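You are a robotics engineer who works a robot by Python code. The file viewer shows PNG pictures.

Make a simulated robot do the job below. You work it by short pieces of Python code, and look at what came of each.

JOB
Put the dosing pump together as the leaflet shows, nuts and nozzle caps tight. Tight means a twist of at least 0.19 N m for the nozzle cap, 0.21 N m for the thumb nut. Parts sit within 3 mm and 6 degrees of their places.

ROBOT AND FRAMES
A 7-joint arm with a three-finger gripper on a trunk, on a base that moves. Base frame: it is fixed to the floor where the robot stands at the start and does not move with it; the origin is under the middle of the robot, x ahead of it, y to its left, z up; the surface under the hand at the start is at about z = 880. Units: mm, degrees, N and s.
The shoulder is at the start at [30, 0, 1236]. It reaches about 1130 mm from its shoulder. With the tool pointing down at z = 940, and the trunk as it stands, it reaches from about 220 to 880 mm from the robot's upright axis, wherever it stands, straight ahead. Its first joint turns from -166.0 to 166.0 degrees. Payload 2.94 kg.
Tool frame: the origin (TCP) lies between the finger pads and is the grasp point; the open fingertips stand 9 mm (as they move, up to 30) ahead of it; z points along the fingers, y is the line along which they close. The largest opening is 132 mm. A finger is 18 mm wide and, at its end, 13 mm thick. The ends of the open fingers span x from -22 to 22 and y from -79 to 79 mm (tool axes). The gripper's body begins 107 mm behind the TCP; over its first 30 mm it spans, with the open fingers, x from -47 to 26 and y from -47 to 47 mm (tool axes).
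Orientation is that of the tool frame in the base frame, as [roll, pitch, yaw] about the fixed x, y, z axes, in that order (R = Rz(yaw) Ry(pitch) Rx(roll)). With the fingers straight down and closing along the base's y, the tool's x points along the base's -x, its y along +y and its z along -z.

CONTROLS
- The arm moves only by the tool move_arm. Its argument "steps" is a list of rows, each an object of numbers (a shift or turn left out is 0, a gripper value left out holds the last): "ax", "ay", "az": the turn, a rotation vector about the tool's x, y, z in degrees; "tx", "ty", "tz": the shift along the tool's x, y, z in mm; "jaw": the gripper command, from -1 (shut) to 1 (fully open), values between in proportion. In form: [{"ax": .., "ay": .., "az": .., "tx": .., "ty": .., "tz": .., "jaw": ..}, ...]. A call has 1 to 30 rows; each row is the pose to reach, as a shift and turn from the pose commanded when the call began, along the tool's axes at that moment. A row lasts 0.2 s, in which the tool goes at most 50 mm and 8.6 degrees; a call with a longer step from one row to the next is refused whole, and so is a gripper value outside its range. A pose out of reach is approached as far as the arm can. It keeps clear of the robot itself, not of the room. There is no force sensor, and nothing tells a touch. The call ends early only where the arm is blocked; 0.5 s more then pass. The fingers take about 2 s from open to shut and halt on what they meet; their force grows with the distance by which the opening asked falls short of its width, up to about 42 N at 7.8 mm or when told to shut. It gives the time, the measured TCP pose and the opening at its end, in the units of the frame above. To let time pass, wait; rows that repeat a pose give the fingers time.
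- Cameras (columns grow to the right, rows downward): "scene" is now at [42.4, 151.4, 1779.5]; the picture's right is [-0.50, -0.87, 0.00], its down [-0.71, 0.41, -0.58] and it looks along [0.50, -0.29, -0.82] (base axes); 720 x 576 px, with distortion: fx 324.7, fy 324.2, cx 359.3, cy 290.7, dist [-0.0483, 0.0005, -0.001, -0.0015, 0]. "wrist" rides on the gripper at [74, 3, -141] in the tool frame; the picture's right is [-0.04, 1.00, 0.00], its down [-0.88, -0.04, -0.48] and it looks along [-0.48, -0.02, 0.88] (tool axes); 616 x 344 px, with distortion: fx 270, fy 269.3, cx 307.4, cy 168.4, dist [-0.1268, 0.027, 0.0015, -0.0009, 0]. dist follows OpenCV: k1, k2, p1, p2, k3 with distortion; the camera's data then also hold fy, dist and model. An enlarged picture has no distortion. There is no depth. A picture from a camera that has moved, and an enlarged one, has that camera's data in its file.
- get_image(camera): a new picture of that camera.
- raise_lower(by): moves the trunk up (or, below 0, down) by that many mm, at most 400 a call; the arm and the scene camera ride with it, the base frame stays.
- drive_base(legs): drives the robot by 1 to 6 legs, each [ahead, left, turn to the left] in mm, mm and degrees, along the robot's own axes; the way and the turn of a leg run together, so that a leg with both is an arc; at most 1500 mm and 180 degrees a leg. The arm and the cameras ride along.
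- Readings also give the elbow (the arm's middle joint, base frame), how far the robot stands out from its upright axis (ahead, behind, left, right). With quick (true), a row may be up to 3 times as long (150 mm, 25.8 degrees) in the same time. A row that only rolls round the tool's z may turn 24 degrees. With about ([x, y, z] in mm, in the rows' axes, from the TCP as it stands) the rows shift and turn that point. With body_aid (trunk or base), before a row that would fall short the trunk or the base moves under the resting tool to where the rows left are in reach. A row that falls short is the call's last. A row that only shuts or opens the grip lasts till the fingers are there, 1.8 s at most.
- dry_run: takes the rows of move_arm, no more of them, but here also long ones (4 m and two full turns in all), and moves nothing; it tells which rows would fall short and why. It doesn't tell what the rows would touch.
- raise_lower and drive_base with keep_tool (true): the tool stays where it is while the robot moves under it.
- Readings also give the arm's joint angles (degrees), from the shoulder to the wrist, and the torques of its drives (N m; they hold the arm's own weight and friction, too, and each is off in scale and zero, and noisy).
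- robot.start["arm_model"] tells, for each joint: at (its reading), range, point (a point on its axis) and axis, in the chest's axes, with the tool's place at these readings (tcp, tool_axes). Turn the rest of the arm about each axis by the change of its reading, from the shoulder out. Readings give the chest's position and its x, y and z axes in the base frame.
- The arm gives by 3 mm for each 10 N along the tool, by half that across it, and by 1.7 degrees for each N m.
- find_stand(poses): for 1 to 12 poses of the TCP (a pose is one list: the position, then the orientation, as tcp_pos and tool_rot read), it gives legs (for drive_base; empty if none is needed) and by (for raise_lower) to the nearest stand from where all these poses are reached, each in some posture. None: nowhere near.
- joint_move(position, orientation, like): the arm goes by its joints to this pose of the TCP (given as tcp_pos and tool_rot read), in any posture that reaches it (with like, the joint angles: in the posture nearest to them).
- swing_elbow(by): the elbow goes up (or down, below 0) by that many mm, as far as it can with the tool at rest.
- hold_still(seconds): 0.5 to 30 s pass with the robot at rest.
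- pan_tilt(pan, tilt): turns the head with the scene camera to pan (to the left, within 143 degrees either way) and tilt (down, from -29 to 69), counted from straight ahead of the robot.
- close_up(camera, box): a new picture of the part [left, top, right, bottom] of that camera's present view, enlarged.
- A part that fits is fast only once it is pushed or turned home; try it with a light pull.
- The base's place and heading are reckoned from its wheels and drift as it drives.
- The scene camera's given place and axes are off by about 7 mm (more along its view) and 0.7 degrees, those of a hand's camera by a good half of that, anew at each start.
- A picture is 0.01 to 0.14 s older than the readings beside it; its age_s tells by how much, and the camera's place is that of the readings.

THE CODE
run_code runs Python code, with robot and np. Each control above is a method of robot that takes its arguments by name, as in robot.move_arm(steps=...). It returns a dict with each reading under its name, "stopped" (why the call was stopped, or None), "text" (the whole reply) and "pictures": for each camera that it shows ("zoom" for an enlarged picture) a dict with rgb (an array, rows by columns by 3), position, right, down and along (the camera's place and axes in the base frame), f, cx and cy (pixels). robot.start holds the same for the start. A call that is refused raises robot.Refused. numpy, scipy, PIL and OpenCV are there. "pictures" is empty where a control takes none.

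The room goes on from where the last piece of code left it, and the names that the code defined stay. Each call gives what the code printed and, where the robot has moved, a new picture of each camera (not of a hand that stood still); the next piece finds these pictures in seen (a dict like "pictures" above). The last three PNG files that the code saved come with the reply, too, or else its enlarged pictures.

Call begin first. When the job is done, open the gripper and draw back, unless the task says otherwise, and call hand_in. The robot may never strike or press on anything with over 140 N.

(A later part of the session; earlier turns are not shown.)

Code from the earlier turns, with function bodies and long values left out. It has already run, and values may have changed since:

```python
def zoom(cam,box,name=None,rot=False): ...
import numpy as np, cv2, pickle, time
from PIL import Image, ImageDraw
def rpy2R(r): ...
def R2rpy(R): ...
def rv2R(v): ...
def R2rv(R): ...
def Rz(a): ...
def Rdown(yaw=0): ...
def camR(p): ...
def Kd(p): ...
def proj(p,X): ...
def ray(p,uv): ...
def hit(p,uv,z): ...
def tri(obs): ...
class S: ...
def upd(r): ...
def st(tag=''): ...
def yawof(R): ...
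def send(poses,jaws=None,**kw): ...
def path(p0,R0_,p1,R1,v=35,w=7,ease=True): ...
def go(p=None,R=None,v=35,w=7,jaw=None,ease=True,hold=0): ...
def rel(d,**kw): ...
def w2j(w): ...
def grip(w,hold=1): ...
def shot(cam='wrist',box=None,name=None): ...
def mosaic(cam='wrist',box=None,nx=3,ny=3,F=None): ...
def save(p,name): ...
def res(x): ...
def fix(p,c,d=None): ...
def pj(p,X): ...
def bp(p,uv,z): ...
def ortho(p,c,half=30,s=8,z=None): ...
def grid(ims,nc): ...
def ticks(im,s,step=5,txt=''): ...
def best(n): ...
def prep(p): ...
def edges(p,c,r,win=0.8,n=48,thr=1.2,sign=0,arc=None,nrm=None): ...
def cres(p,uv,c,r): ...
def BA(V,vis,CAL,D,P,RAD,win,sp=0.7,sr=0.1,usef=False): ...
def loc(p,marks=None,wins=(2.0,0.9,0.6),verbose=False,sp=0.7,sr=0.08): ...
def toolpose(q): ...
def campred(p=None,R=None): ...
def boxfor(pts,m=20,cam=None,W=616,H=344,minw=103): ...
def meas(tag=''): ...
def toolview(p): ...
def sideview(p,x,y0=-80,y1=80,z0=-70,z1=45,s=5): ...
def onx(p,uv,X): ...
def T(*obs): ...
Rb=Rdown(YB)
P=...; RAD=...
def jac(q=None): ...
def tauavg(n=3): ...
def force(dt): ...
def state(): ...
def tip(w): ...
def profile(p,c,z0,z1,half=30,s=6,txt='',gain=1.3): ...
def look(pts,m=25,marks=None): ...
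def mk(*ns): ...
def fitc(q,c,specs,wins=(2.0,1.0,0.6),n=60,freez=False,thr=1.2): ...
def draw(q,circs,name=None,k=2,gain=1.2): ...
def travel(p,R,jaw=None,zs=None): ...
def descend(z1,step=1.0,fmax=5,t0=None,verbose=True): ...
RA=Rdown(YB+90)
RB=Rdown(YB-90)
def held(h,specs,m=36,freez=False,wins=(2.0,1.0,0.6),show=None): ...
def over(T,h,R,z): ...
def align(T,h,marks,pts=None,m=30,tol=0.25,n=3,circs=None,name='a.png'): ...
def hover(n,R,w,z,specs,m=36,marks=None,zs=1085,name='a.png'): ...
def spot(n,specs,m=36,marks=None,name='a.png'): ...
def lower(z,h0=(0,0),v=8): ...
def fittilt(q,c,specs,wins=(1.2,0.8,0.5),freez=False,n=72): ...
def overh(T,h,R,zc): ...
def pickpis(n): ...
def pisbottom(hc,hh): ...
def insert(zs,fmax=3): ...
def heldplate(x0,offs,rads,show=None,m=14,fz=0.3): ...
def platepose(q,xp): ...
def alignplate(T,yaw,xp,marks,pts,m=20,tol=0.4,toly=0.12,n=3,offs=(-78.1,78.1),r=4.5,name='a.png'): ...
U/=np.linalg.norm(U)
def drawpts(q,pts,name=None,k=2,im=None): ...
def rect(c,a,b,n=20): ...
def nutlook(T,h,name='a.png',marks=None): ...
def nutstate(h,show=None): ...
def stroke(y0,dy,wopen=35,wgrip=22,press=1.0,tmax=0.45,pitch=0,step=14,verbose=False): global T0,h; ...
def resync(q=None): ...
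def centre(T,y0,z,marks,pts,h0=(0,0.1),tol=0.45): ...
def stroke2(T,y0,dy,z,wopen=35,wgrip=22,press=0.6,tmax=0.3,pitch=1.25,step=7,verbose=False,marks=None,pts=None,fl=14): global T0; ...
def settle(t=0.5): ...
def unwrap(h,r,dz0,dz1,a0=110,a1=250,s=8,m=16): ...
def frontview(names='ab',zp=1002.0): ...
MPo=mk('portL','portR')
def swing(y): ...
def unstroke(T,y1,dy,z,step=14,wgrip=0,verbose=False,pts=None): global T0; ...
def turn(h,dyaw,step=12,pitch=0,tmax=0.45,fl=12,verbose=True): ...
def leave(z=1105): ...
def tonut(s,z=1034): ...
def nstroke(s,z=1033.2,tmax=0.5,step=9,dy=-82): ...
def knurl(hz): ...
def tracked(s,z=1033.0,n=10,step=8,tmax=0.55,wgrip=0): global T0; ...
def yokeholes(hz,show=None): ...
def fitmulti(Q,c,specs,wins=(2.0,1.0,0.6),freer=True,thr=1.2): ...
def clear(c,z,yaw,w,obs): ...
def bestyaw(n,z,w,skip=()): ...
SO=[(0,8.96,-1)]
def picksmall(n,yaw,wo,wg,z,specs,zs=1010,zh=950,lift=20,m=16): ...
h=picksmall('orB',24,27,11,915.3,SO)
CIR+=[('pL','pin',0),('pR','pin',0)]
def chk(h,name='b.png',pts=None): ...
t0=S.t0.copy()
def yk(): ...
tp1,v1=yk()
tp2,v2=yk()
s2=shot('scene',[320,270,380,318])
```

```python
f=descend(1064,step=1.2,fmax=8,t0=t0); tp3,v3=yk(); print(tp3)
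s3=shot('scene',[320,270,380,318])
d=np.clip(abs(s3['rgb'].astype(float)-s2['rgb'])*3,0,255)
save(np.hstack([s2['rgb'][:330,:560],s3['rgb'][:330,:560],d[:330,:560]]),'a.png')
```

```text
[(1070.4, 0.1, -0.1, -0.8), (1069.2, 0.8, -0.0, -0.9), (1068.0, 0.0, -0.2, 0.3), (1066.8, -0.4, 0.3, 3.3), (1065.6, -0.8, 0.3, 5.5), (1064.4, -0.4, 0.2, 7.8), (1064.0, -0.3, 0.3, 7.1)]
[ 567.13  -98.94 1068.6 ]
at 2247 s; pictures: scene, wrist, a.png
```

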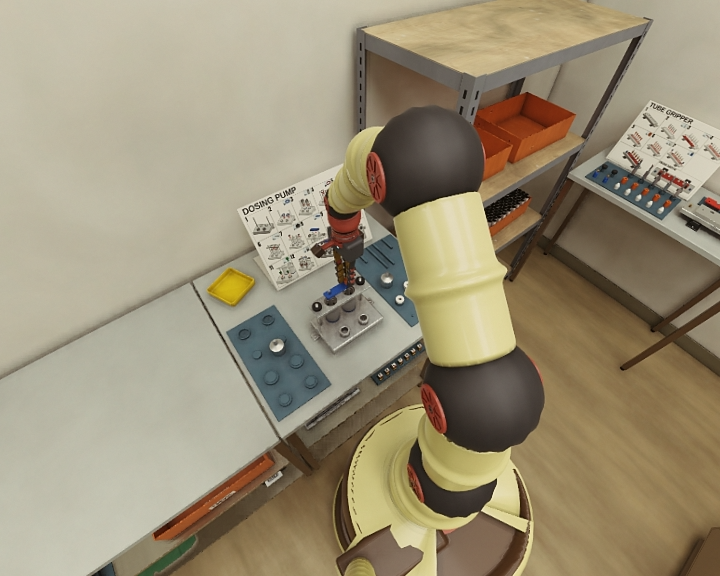

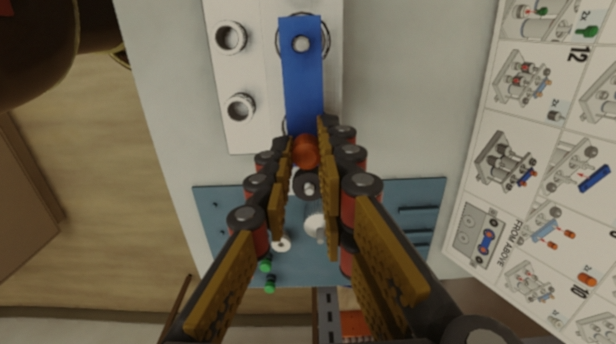

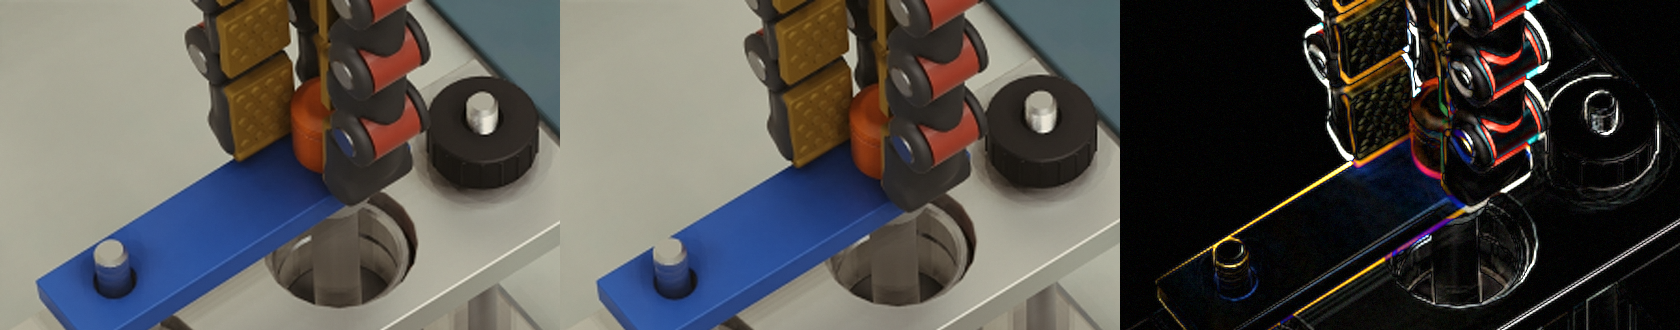

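```python
go([S.cp[0],S.cp[1],1067.3],v=2); grip(28); settle(0.6); rel([0,0,25],v=6); go([S.cp[0],S.cp[1],1118],v=10); settle()
q=look([P['pL'],P['pR'],P['portL'],P['portR']],18,MPo); resync(q); go(None,RB)
v=shot('wrist',boxfor([P['pL'],P['pR']],14)); v.update({k:q[k] for k in('position','right','down','along')})
c,info=fitc(v,[*P['pR'][:2],1056.2],SO); print('cap R',c,info); c2,info=fitc(v,P['pL'],[(0,3.03,0)],wins=(1.2,0.8,0.5)); print('pin L',c2,info)
draw(v,[(c,8.96),(c2,3.03)],'c.png',k=1); P['pL']=(P['pL']+c2)/2
h=picksmall('orA',22,27,11,915.3,SO,zs=1118)
```

```text
resync by [0.8  0.21 0.44] [-0.1  -0.09  0.25] read [-1.28  0.07  0.2 ]
cap R [ 566.47  -99.57 1056.2 ] [(55, -0.05, 0.08)]
pin L [ 558.97  -36.1  1053.2 ] [(37, 0.03, 0.12)]
orA at [ 495.28 -402.3   902.55] moved [-0.39  1.83  0.  ] [(58, -0.01, 0.03)] true-cmd [-3.2   1.66 -1.06] in tool [-2.63 -0.86 46.4 ]
orA at [ 494.34 -402.56  902.55] moved [-1.33  1.58  0.  ] [(60, -0.01, 0.06)] true-cmd [-3.99  1.4   0.2 ] in tool [-0.1   0.11 18.95]
[(919.3, -0.0, -0.2, -0.2), (917.3, 0.3, 0.4, 0.4), (915.6, -0.0, 0.1, 0.1)]
orA at [ 496.42 -404.25  902.55] moved [ 0.75 -0.11  0.  ] [(60, -0.01, 0.05)] true-cmd [-2.33 -0.61 -0.14] in tool [-0.58  0.26 12.91]
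 p [ 494.6 -405.9  916.1] cmd [ 498.28 -404.11  915.6 ] d [-3.68 -1.79  0.5 ] rot err [ 0.13 -0.06 -0.3 ] yaw 21.7 w 16.6 t 2272.4
F [ 0.22  0.03 -0.02]
held [-0.75  0.36 12.77] [(54, -0.14, 0.18)]
held [-1.99  0.33 15.39] [(51, 0.01, 0.06)]
at 2277 s; pictures: scene, wrist, c.png, b.png, a.png
```

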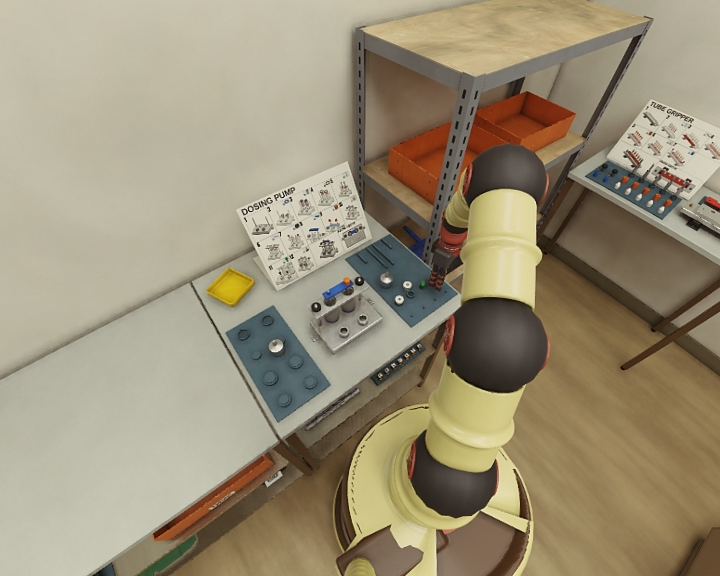

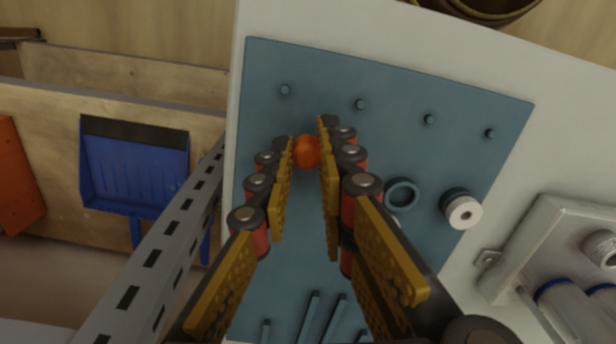

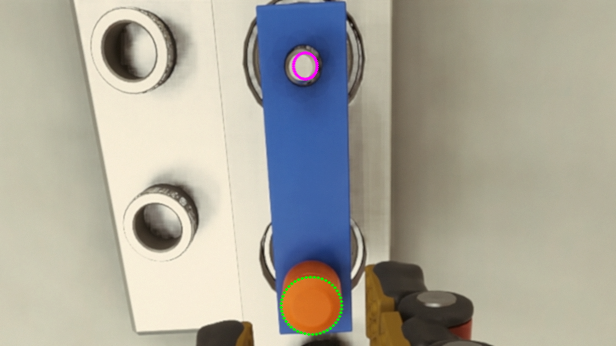

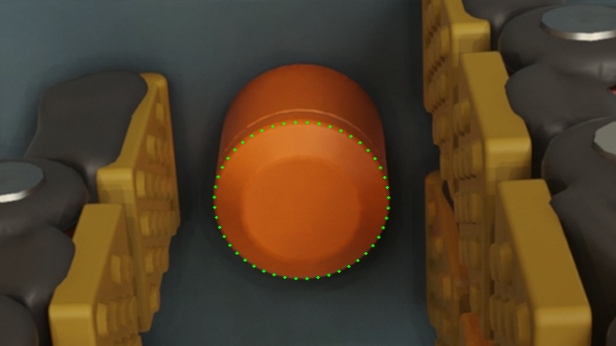

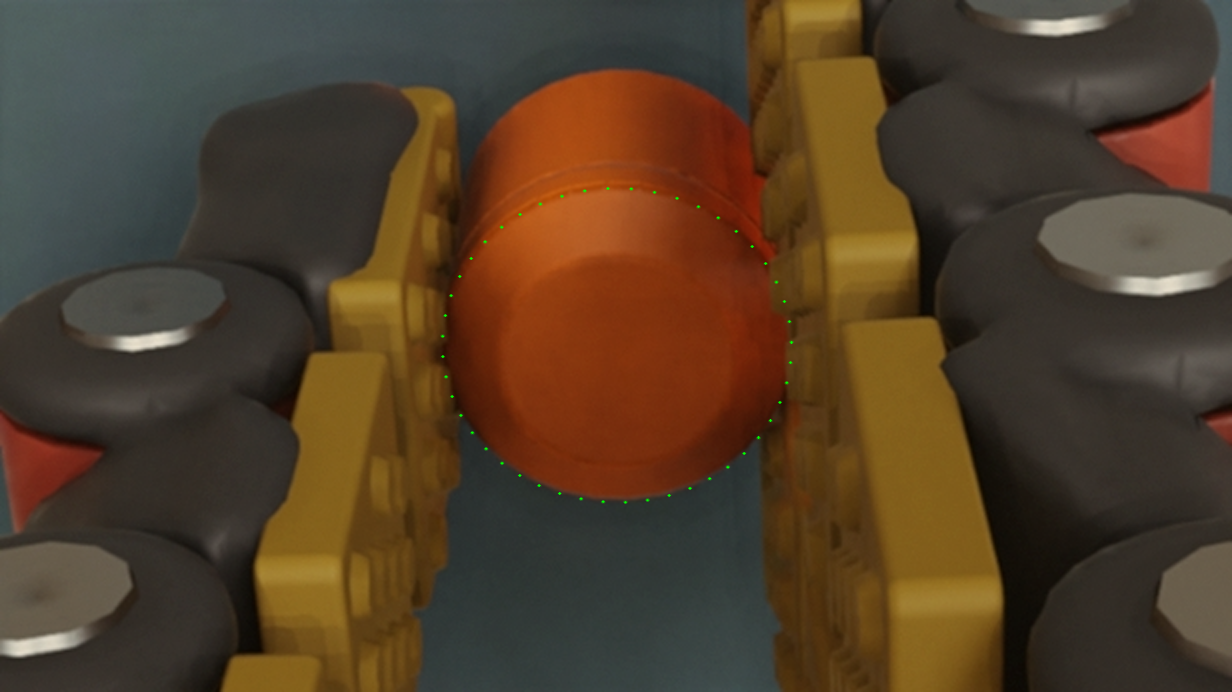

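```python
import inspect
st()
print(h)
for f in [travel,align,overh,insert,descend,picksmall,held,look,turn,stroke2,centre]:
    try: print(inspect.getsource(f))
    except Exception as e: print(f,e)
```

```text
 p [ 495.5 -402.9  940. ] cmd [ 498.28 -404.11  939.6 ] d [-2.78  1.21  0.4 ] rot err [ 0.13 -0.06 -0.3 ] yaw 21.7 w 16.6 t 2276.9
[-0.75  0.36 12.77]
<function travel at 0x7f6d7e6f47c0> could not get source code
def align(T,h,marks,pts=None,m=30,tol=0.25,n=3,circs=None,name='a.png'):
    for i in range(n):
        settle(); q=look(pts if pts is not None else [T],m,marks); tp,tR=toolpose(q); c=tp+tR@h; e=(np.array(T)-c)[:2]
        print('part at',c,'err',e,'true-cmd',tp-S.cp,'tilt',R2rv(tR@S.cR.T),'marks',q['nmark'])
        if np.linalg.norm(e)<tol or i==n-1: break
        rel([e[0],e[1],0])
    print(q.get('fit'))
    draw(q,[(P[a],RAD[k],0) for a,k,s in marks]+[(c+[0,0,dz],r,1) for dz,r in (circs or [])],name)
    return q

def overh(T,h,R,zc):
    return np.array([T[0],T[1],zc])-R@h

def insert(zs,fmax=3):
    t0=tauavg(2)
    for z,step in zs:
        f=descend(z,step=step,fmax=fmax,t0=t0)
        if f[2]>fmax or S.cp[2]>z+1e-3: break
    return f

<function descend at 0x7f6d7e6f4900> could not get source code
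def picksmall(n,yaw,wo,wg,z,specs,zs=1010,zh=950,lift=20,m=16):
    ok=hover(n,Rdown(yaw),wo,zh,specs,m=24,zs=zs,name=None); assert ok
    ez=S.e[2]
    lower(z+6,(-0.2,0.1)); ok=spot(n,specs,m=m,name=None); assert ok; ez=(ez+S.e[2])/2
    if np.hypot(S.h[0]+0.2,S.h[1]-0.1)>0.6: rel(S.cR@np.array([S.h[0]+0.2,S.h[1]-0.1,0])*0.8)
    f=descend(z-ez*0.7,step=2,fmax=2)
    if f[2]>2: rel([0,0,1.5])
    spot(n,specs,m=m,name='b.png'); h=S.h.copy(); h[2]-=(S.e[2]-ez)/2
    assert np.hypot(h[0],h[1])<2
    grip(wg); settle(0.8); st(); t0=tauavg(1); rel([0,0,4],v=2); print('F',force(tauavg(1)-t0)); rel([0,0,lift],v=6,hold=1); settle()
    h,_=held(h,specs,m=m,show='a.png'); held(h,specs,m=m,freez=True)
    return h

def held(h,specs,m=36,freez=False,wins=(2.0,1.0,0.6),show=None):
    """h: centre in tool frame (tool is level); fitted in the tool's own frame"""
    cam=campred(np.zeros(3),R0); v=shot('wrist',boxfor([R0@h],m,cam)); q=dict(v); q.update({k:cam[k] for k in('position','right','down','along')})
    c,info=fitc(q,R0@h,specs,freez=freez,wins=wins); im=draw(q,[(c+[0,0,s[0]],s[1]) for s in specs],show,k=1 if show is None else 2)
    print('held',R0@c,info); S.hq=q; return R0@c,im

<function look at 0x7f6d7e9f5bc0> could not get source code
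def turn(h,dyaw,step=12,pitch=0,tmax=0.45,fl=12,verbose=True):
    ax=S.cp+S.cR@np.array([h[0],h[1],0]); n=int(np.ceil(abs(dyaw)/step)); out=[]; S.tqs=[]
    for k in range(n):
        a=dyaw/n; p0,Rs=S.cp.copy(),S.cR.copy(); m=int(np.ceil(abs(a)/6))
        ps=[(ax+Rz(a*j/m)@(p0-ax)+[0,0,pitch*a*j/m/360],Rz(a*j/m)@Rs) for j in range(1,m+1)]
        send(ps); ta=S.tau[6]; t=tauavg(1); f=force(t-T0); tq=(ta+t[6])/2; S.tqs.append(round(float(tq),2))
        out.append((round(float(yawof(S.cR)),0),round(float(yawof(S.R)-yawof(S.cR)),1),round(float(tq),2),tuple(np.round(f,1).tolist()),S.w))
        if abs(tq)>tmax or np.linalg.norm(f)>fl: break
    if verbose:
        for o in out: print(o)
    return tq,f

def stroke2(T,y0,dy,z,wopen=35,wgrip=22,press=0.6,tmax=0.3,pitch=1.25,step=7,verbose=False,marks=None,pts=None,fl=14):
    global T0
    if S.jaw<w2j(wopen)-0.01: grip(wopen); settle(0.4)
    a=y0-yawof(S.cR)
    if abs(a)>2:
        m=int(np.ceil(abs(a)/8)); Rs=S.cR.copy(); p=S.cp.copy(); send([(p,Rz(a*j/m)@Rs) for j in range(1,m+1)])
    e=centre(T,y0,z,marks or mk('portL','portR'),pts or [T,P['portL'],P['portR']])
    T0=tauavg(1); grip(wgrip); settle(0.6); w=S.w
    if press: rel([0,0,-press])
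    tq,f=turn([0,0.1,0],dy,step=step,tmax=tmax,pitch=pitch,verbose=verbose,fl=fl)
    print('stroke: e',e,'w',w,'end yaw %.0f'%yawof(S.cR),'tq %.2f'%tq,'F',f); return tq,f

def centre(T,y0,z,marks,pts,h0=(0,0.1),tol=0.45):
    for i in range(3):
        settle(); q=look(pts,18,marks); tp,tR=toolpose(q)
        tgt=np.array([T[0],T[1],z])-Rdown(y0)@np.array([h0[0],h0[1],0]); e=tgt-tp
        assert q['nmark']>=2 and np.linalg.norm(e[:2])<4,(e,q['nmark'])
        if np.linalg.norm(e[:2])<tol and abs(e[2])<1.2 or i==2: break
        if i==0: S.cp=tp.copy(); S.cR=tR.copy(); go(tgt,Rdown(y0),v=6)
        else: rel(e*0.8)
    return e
at 2277 s; pictures: none, as the robot has not moved
```

```python
import glob
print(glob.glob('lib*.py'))
print(P['pL'],MPo)
travel(overh(P['pL'],h,RA,1075),RA,zs=1118)
q=align(P['pL'],h,MPo,[P['pL'],P['pR'],P['portL'],P['portR']],16,circs=[(0,8.96),(-16.5,8.96)],tol=0.4)
st()
```

```text
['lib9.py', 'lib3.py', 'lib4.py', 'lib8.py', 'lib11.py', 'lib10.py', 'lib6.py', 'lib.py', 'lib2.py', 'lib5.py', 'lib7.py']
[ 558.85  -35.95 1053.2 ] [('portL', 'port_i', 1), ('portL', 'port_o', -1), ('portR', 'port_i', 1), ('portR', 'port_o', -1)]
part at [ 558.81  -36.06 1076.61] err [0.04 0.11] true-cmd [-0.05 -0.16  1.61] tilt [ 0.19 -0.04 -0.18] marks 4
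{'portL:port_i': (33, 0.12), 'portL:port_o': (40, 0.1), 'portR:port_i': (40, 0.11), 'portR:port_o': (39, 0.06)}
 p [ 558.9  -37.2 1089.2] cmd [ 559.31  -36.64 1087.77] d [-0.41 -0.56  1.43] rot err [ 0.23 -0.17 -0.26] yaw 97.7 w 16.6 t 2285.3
at 2285 s; pictures: scene, wrist, a.png
```

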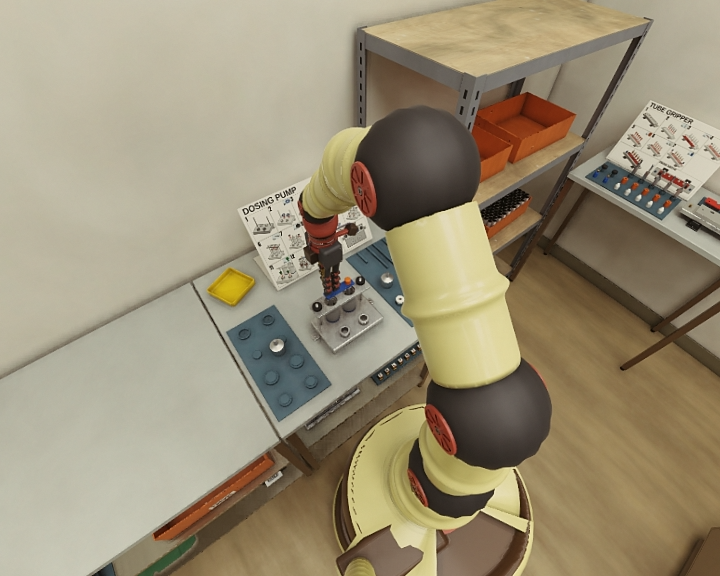

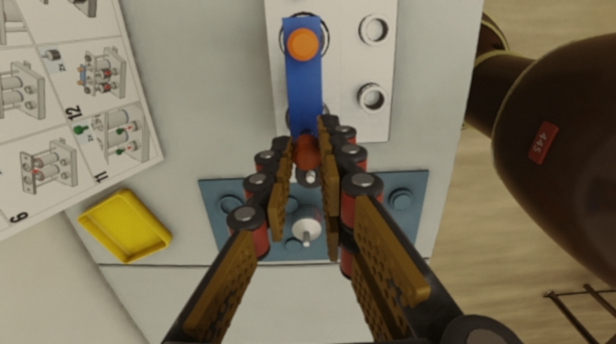

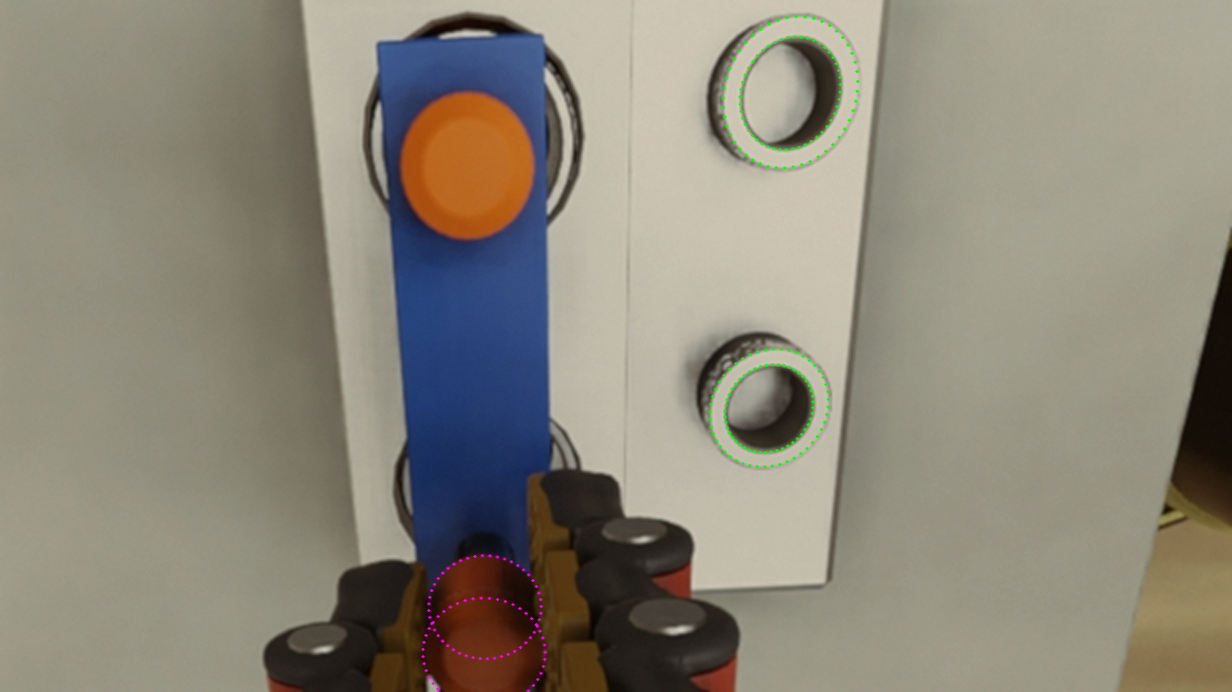

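```python
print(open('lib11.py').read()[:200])
f=insert([(1083,2.0),(1065,1.0)],fmax=4); st(); print(f)
q=look([P['pL'],P['pR'],P['portL'],P['portR']],16,MPo); tp,tR=toolpose(q); print(tp,tp+tR@h,tp-S.cp)
draw(q,[(tp+tR@h,8.96,1)],'a.png')
```

```text
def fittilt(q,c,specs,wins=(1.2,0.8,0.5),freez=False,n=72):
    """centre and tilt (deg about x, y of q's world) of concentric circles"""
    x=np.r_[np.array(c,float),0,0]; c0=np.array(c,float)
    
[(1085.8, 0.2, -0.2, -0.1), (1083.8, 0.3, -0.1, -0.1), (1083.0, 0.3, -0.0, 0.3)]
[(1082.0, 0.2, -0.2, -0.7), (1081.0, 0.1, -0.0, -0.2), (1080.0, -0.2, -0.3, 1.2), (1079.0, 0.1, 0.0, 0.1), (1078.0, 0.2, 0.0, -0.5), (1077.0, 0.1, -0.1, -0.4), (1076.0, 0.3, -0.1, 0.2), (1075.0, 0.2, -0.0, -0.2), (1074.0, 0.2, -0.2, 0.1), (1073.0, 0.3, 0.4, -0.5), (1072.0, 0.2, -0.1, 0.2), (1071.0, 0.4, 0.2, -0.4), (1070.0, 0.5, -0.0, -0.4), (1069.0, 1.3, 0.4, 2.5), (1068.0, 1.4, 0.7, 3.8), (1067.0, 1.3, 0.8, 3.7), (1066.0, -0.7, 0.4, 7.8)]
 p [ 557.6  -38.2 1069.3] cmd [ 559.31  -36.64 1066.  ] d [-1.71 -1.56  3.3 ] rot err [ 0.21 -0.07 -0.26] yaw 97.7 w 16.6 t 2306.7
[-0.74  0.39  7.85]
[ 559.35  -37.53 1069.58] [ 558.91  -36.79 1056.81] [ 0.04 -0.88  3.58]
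at 2307 s; pictures: scene, wrist, a.png
```

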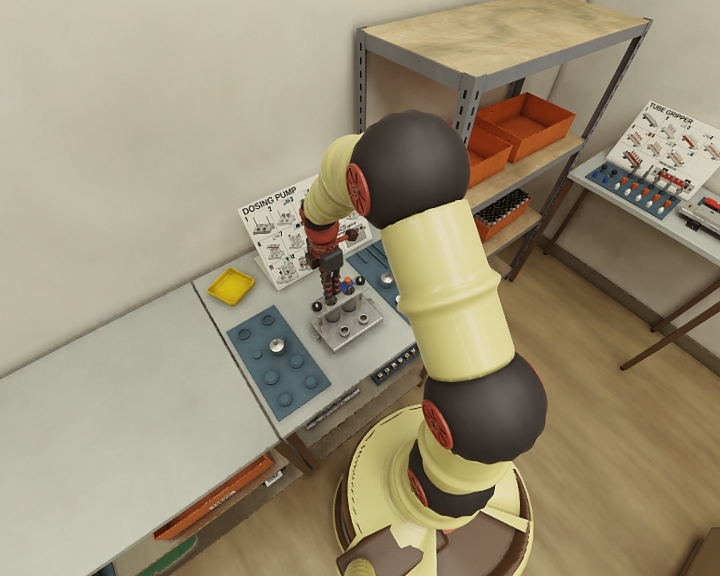

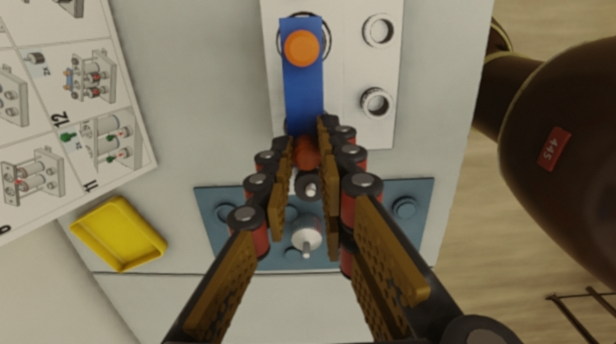

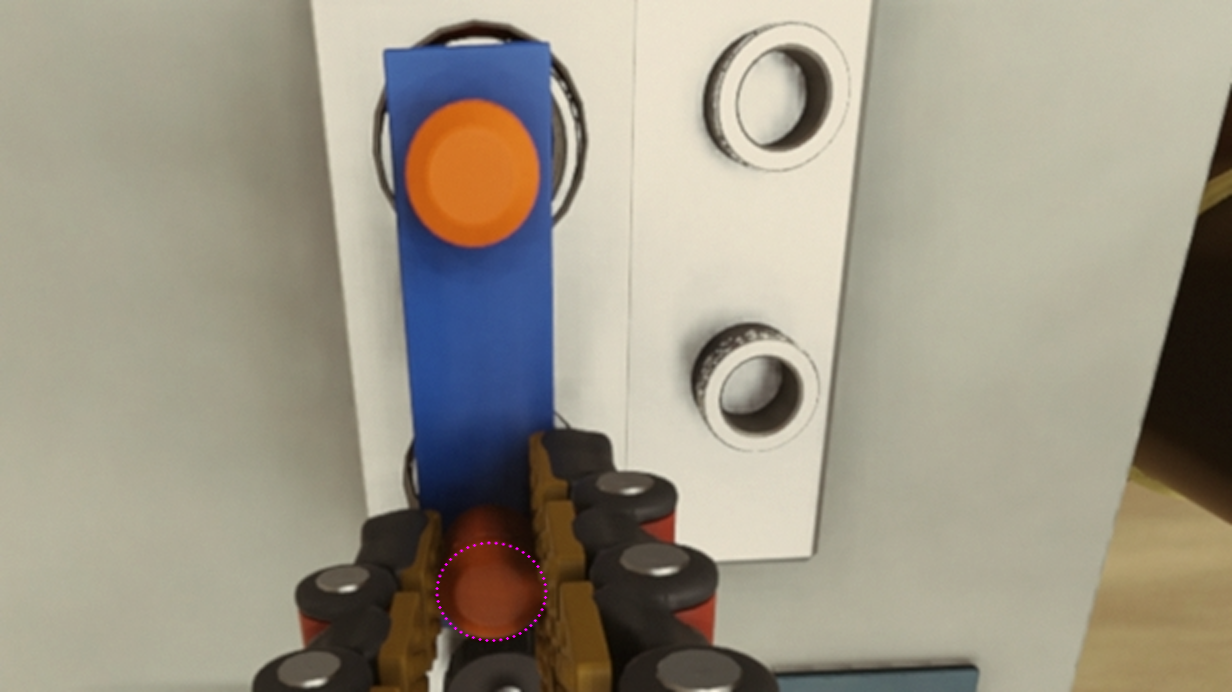

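```python
t0=S.t0.copy()
f=descend(1061,1.0,14,t0=t0); st()
q=look([P['pL'],P['pR'],P['portL'],P['portR']],16,MPo); tp,tR=toolpose(q); print('pressed',tp+tR@h)
for z in (1067,1069,1071,1072.5):
    go(np.r_[S.cp[:2],z],S.cR,v=4); settle(); print(z,force(tauavg(2)-t0),S.p)
q=look([P['pL'],P['pR'],P['portL'],P['portR']],16,MPo); tp,tR=toolpose(q); print('pulled',tp+tR@h)
draw(q,[(tp+tR@h,8.96,1),(np.r_[P['pR'][:2],1056.2],8.96,0)],'a.png')
```

```text
[(1065.0, -0.6, 0.2, 7.8), (1064.0, -1.4, 0.2, 10.2), (1063.0, -2.7, 0.4, 12.4), (1062.0, -2.5, 0.2, 12.0), (1061.0, -3.1, 0.7, 14.0)]
 p [ 559.7  -37.6 1068.8] cmd [ 559.31  -36.64 1061.  ] d [ 0.39 -0.96  7.8 ] rot err [ 0.31 -0.06 -0.26] yaw 97.7 w 16.6 t 2310.7
pressed [ 559.85  -36.98 1056.81]
1067 [0.03 0.06 3.38] [ 559.1  -38.5 1069.6]
1069 [ 0.14 -0.11 -0.63] [ 558.9  -38.2 1069.8]
1071 [ 0.29 -0.23 -1.05] [ 558.8  -36.3 1070.9]
1072.5 [ 0.23 -0.07 -1.49] [ 558.3  -38.3 1072.6]
pulled [ 558.89  -37.07 1059.84]
at 2319 s; pictures: scene, wrist, a.png
```

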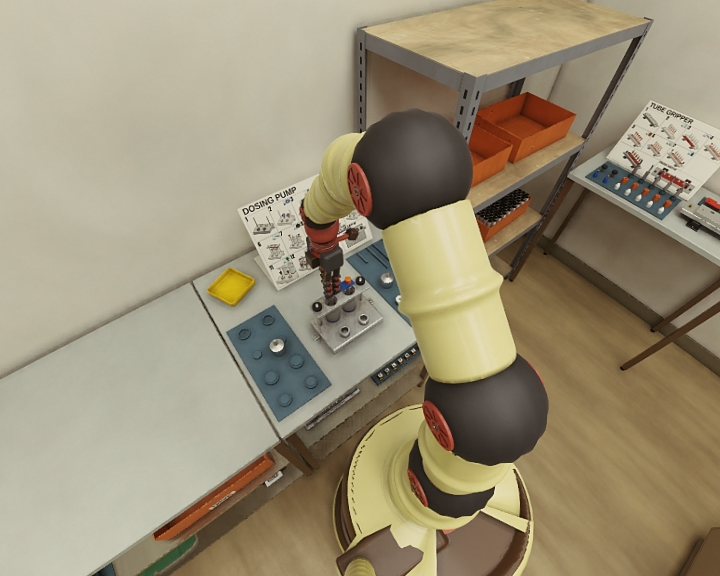

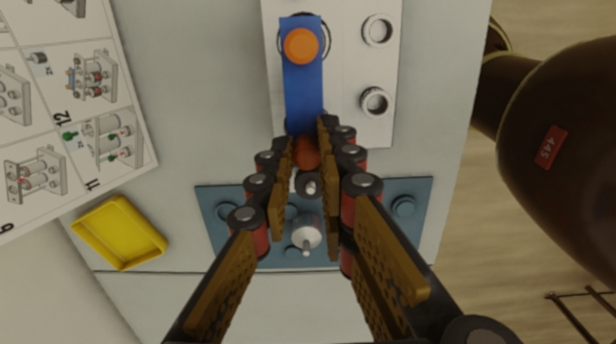

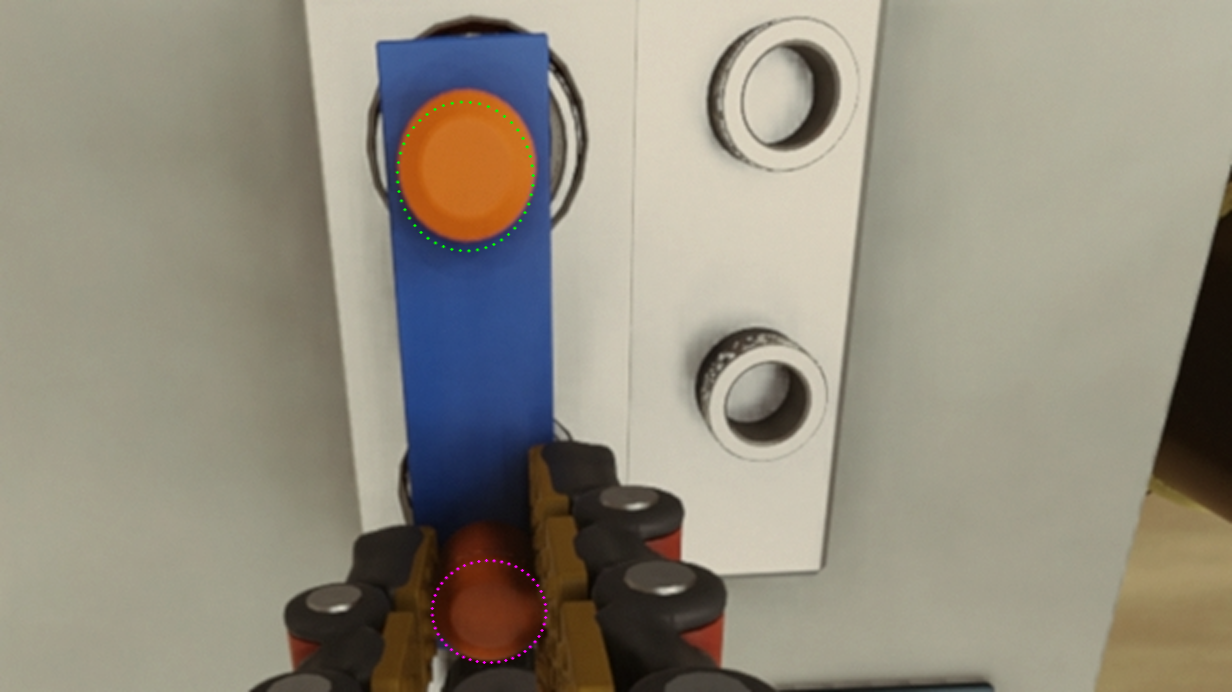

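```python
f=descend(1065,1.5,7,t0=t0)
go(np.r_[S.cp[:2],1068.5],S.cR,v=4); settle(); print(force(tauavg(2)-t0))
grip(28); settle(0.8); rel([0,0,10],v=5); rel([0,0,35],v=15); settle()
q=look([P['pL'],P['pR'],P['portL'],P['portR']],20,MPo)
for n in ('pL','pR'):
    c,info=fitc(q,np.r_[P[n][:2],1056.2],[(0,8.96,-1)],freez=True); print(n,c,info)
    c,info=fitc(q,np.r_[P[n][:2],1056.2],[(0,8.96,-1)],freez=False); print(n,c,info)
draw(q,[(np.r_[P['pL'][:2],1056.2],8.96,1),(np.r_[P['pR'][:2],1056.2],8.96,0)],'a.png')
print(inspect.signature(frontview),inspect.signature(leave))
```

```text
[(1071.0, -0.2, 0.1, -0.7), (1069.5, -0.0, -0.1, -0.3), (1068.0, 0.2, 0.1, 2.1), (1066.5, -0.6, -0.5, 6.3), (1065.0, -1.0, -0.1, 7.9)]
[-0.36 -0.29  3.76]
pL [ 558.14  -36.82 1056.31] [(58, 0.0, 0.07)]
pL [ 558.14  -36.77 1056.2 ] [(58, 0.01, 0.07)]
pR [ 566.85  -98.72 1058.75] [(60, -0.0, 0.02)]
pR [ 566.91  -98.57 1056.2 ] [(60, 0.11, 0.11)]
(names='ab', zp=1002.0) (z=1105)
at 2331 s; pictures: scene, wrist, a.png
```

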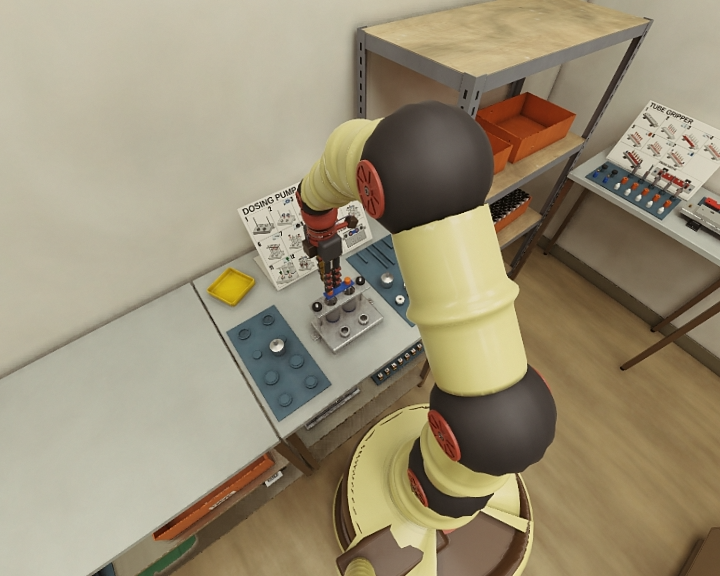

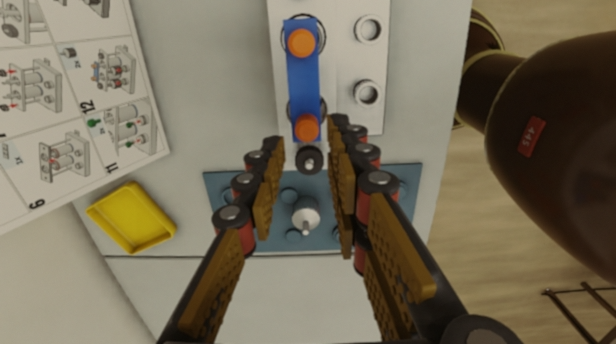

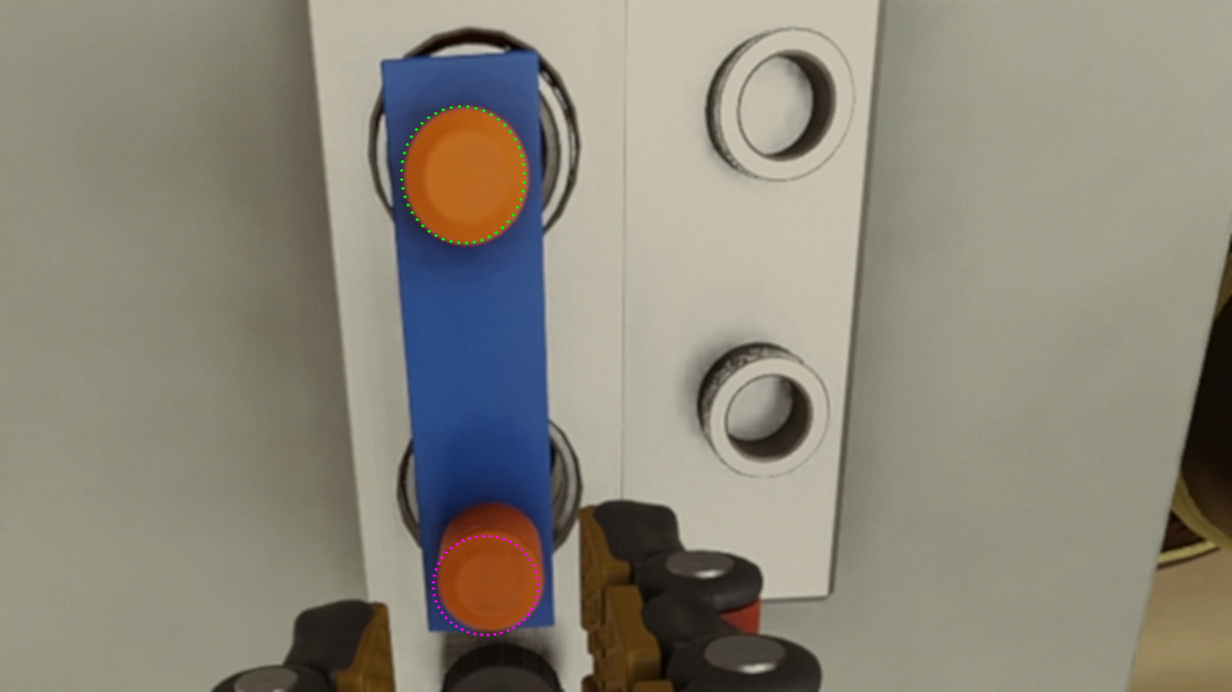

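```python
rel([0,0,15],v=15)
go((420,-85,1125),Rb,jaw=1)
go((440,-85,1050),rv2R([0,-38,0])@Rb,v=20,hold=1); settle()
v=shot('wrist',boxfor([P['pL'],P['pR'],P['portL'],P['portR']],40),'a.png')
q=loc(v,MPo); print(q['fit'],q['d'])
v2=shot('wrist',boxfor([P['pL']-[0,0,20],P['pR']-[0,0,20]],30)); q2=dict(v2); q2.update({k:q[k] for k in ('position','right','down','along')})
C=[]
for n in ('pL','pR'):
    for z in (1056.2,1039.9): C.append((np.r_[P[n][:2],z],8.96,0))
draw(q2,C,'b.png')
```

```text
{'portL:port_o': (23, 0.13), 'portR:port_i': (12, 0.57), 'portR:port_o': (23, 0.12)} [ 0.28 -0.42  0.44 -0.02 -0.03 -0.02]
at 2338 s; pictures: scene, wrist, a.png, b.png
```

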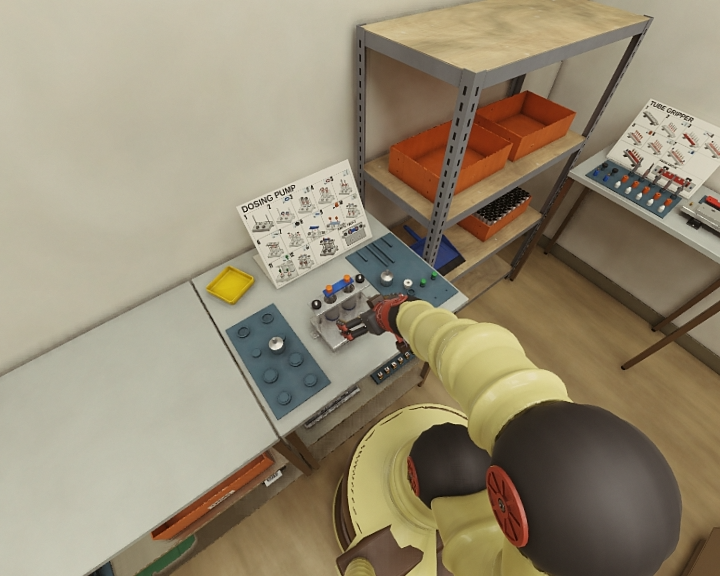

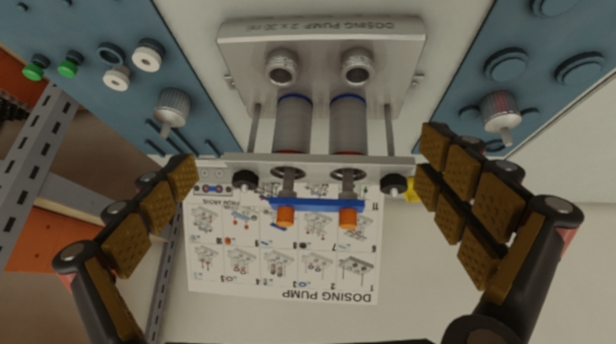

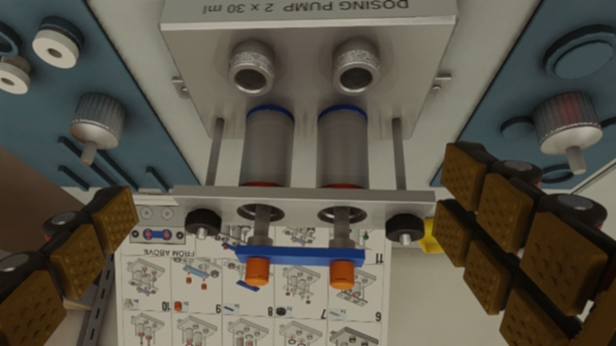

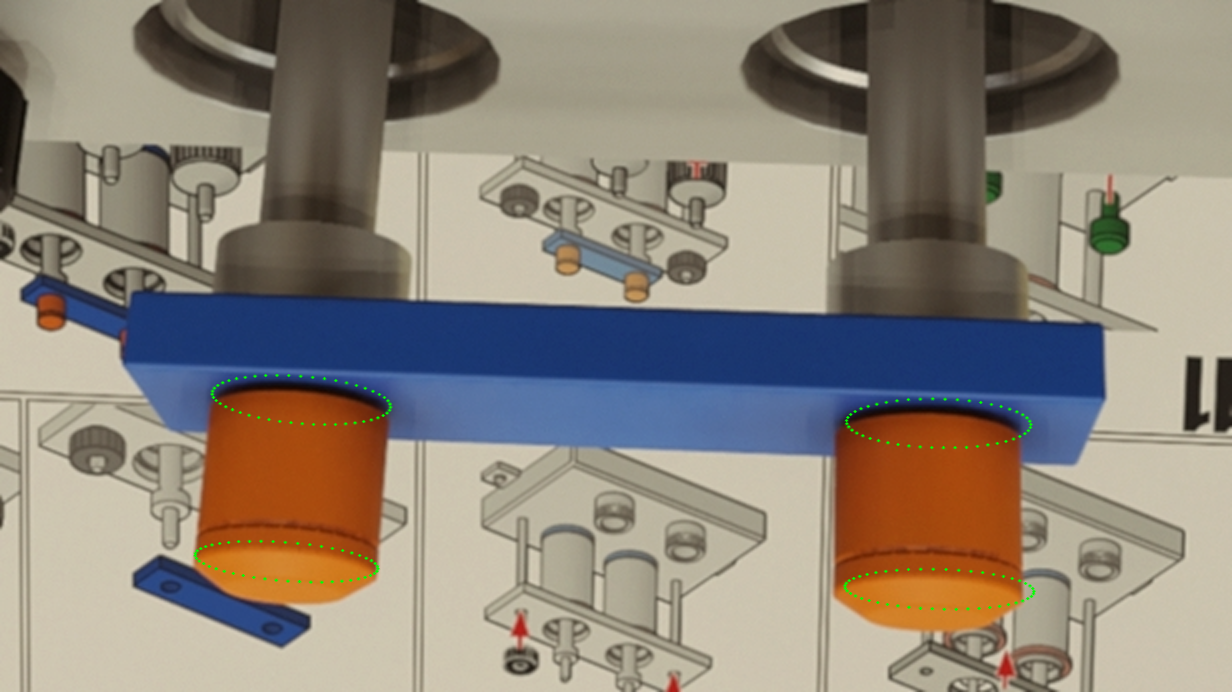

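```python
v=shot('scene',[262,235,342,295]); im=Image.fromarray(v['rgb'].astype('uint8')); im.resize((im.width*2,im.height*2),Image.LANCZOS).save('a.png')
v=shot('scene',[305,205,385,265]); im=Image.fromarray(v['rgb'].astype('uint8')); im.resize((im.width*2,im.height*2),Image.LANCZOS).save('b.png')
v=shot('wrist',[185,165,305,245]); im=Image.fromarray(v['rgb'].astype('uint8')).rotate(180); im.resize((im.width*2,im.height*2),Image.LANCZOS).save('c.png')
```

```text
at 2338 s; pictures: a.png, b.png, c.png
```

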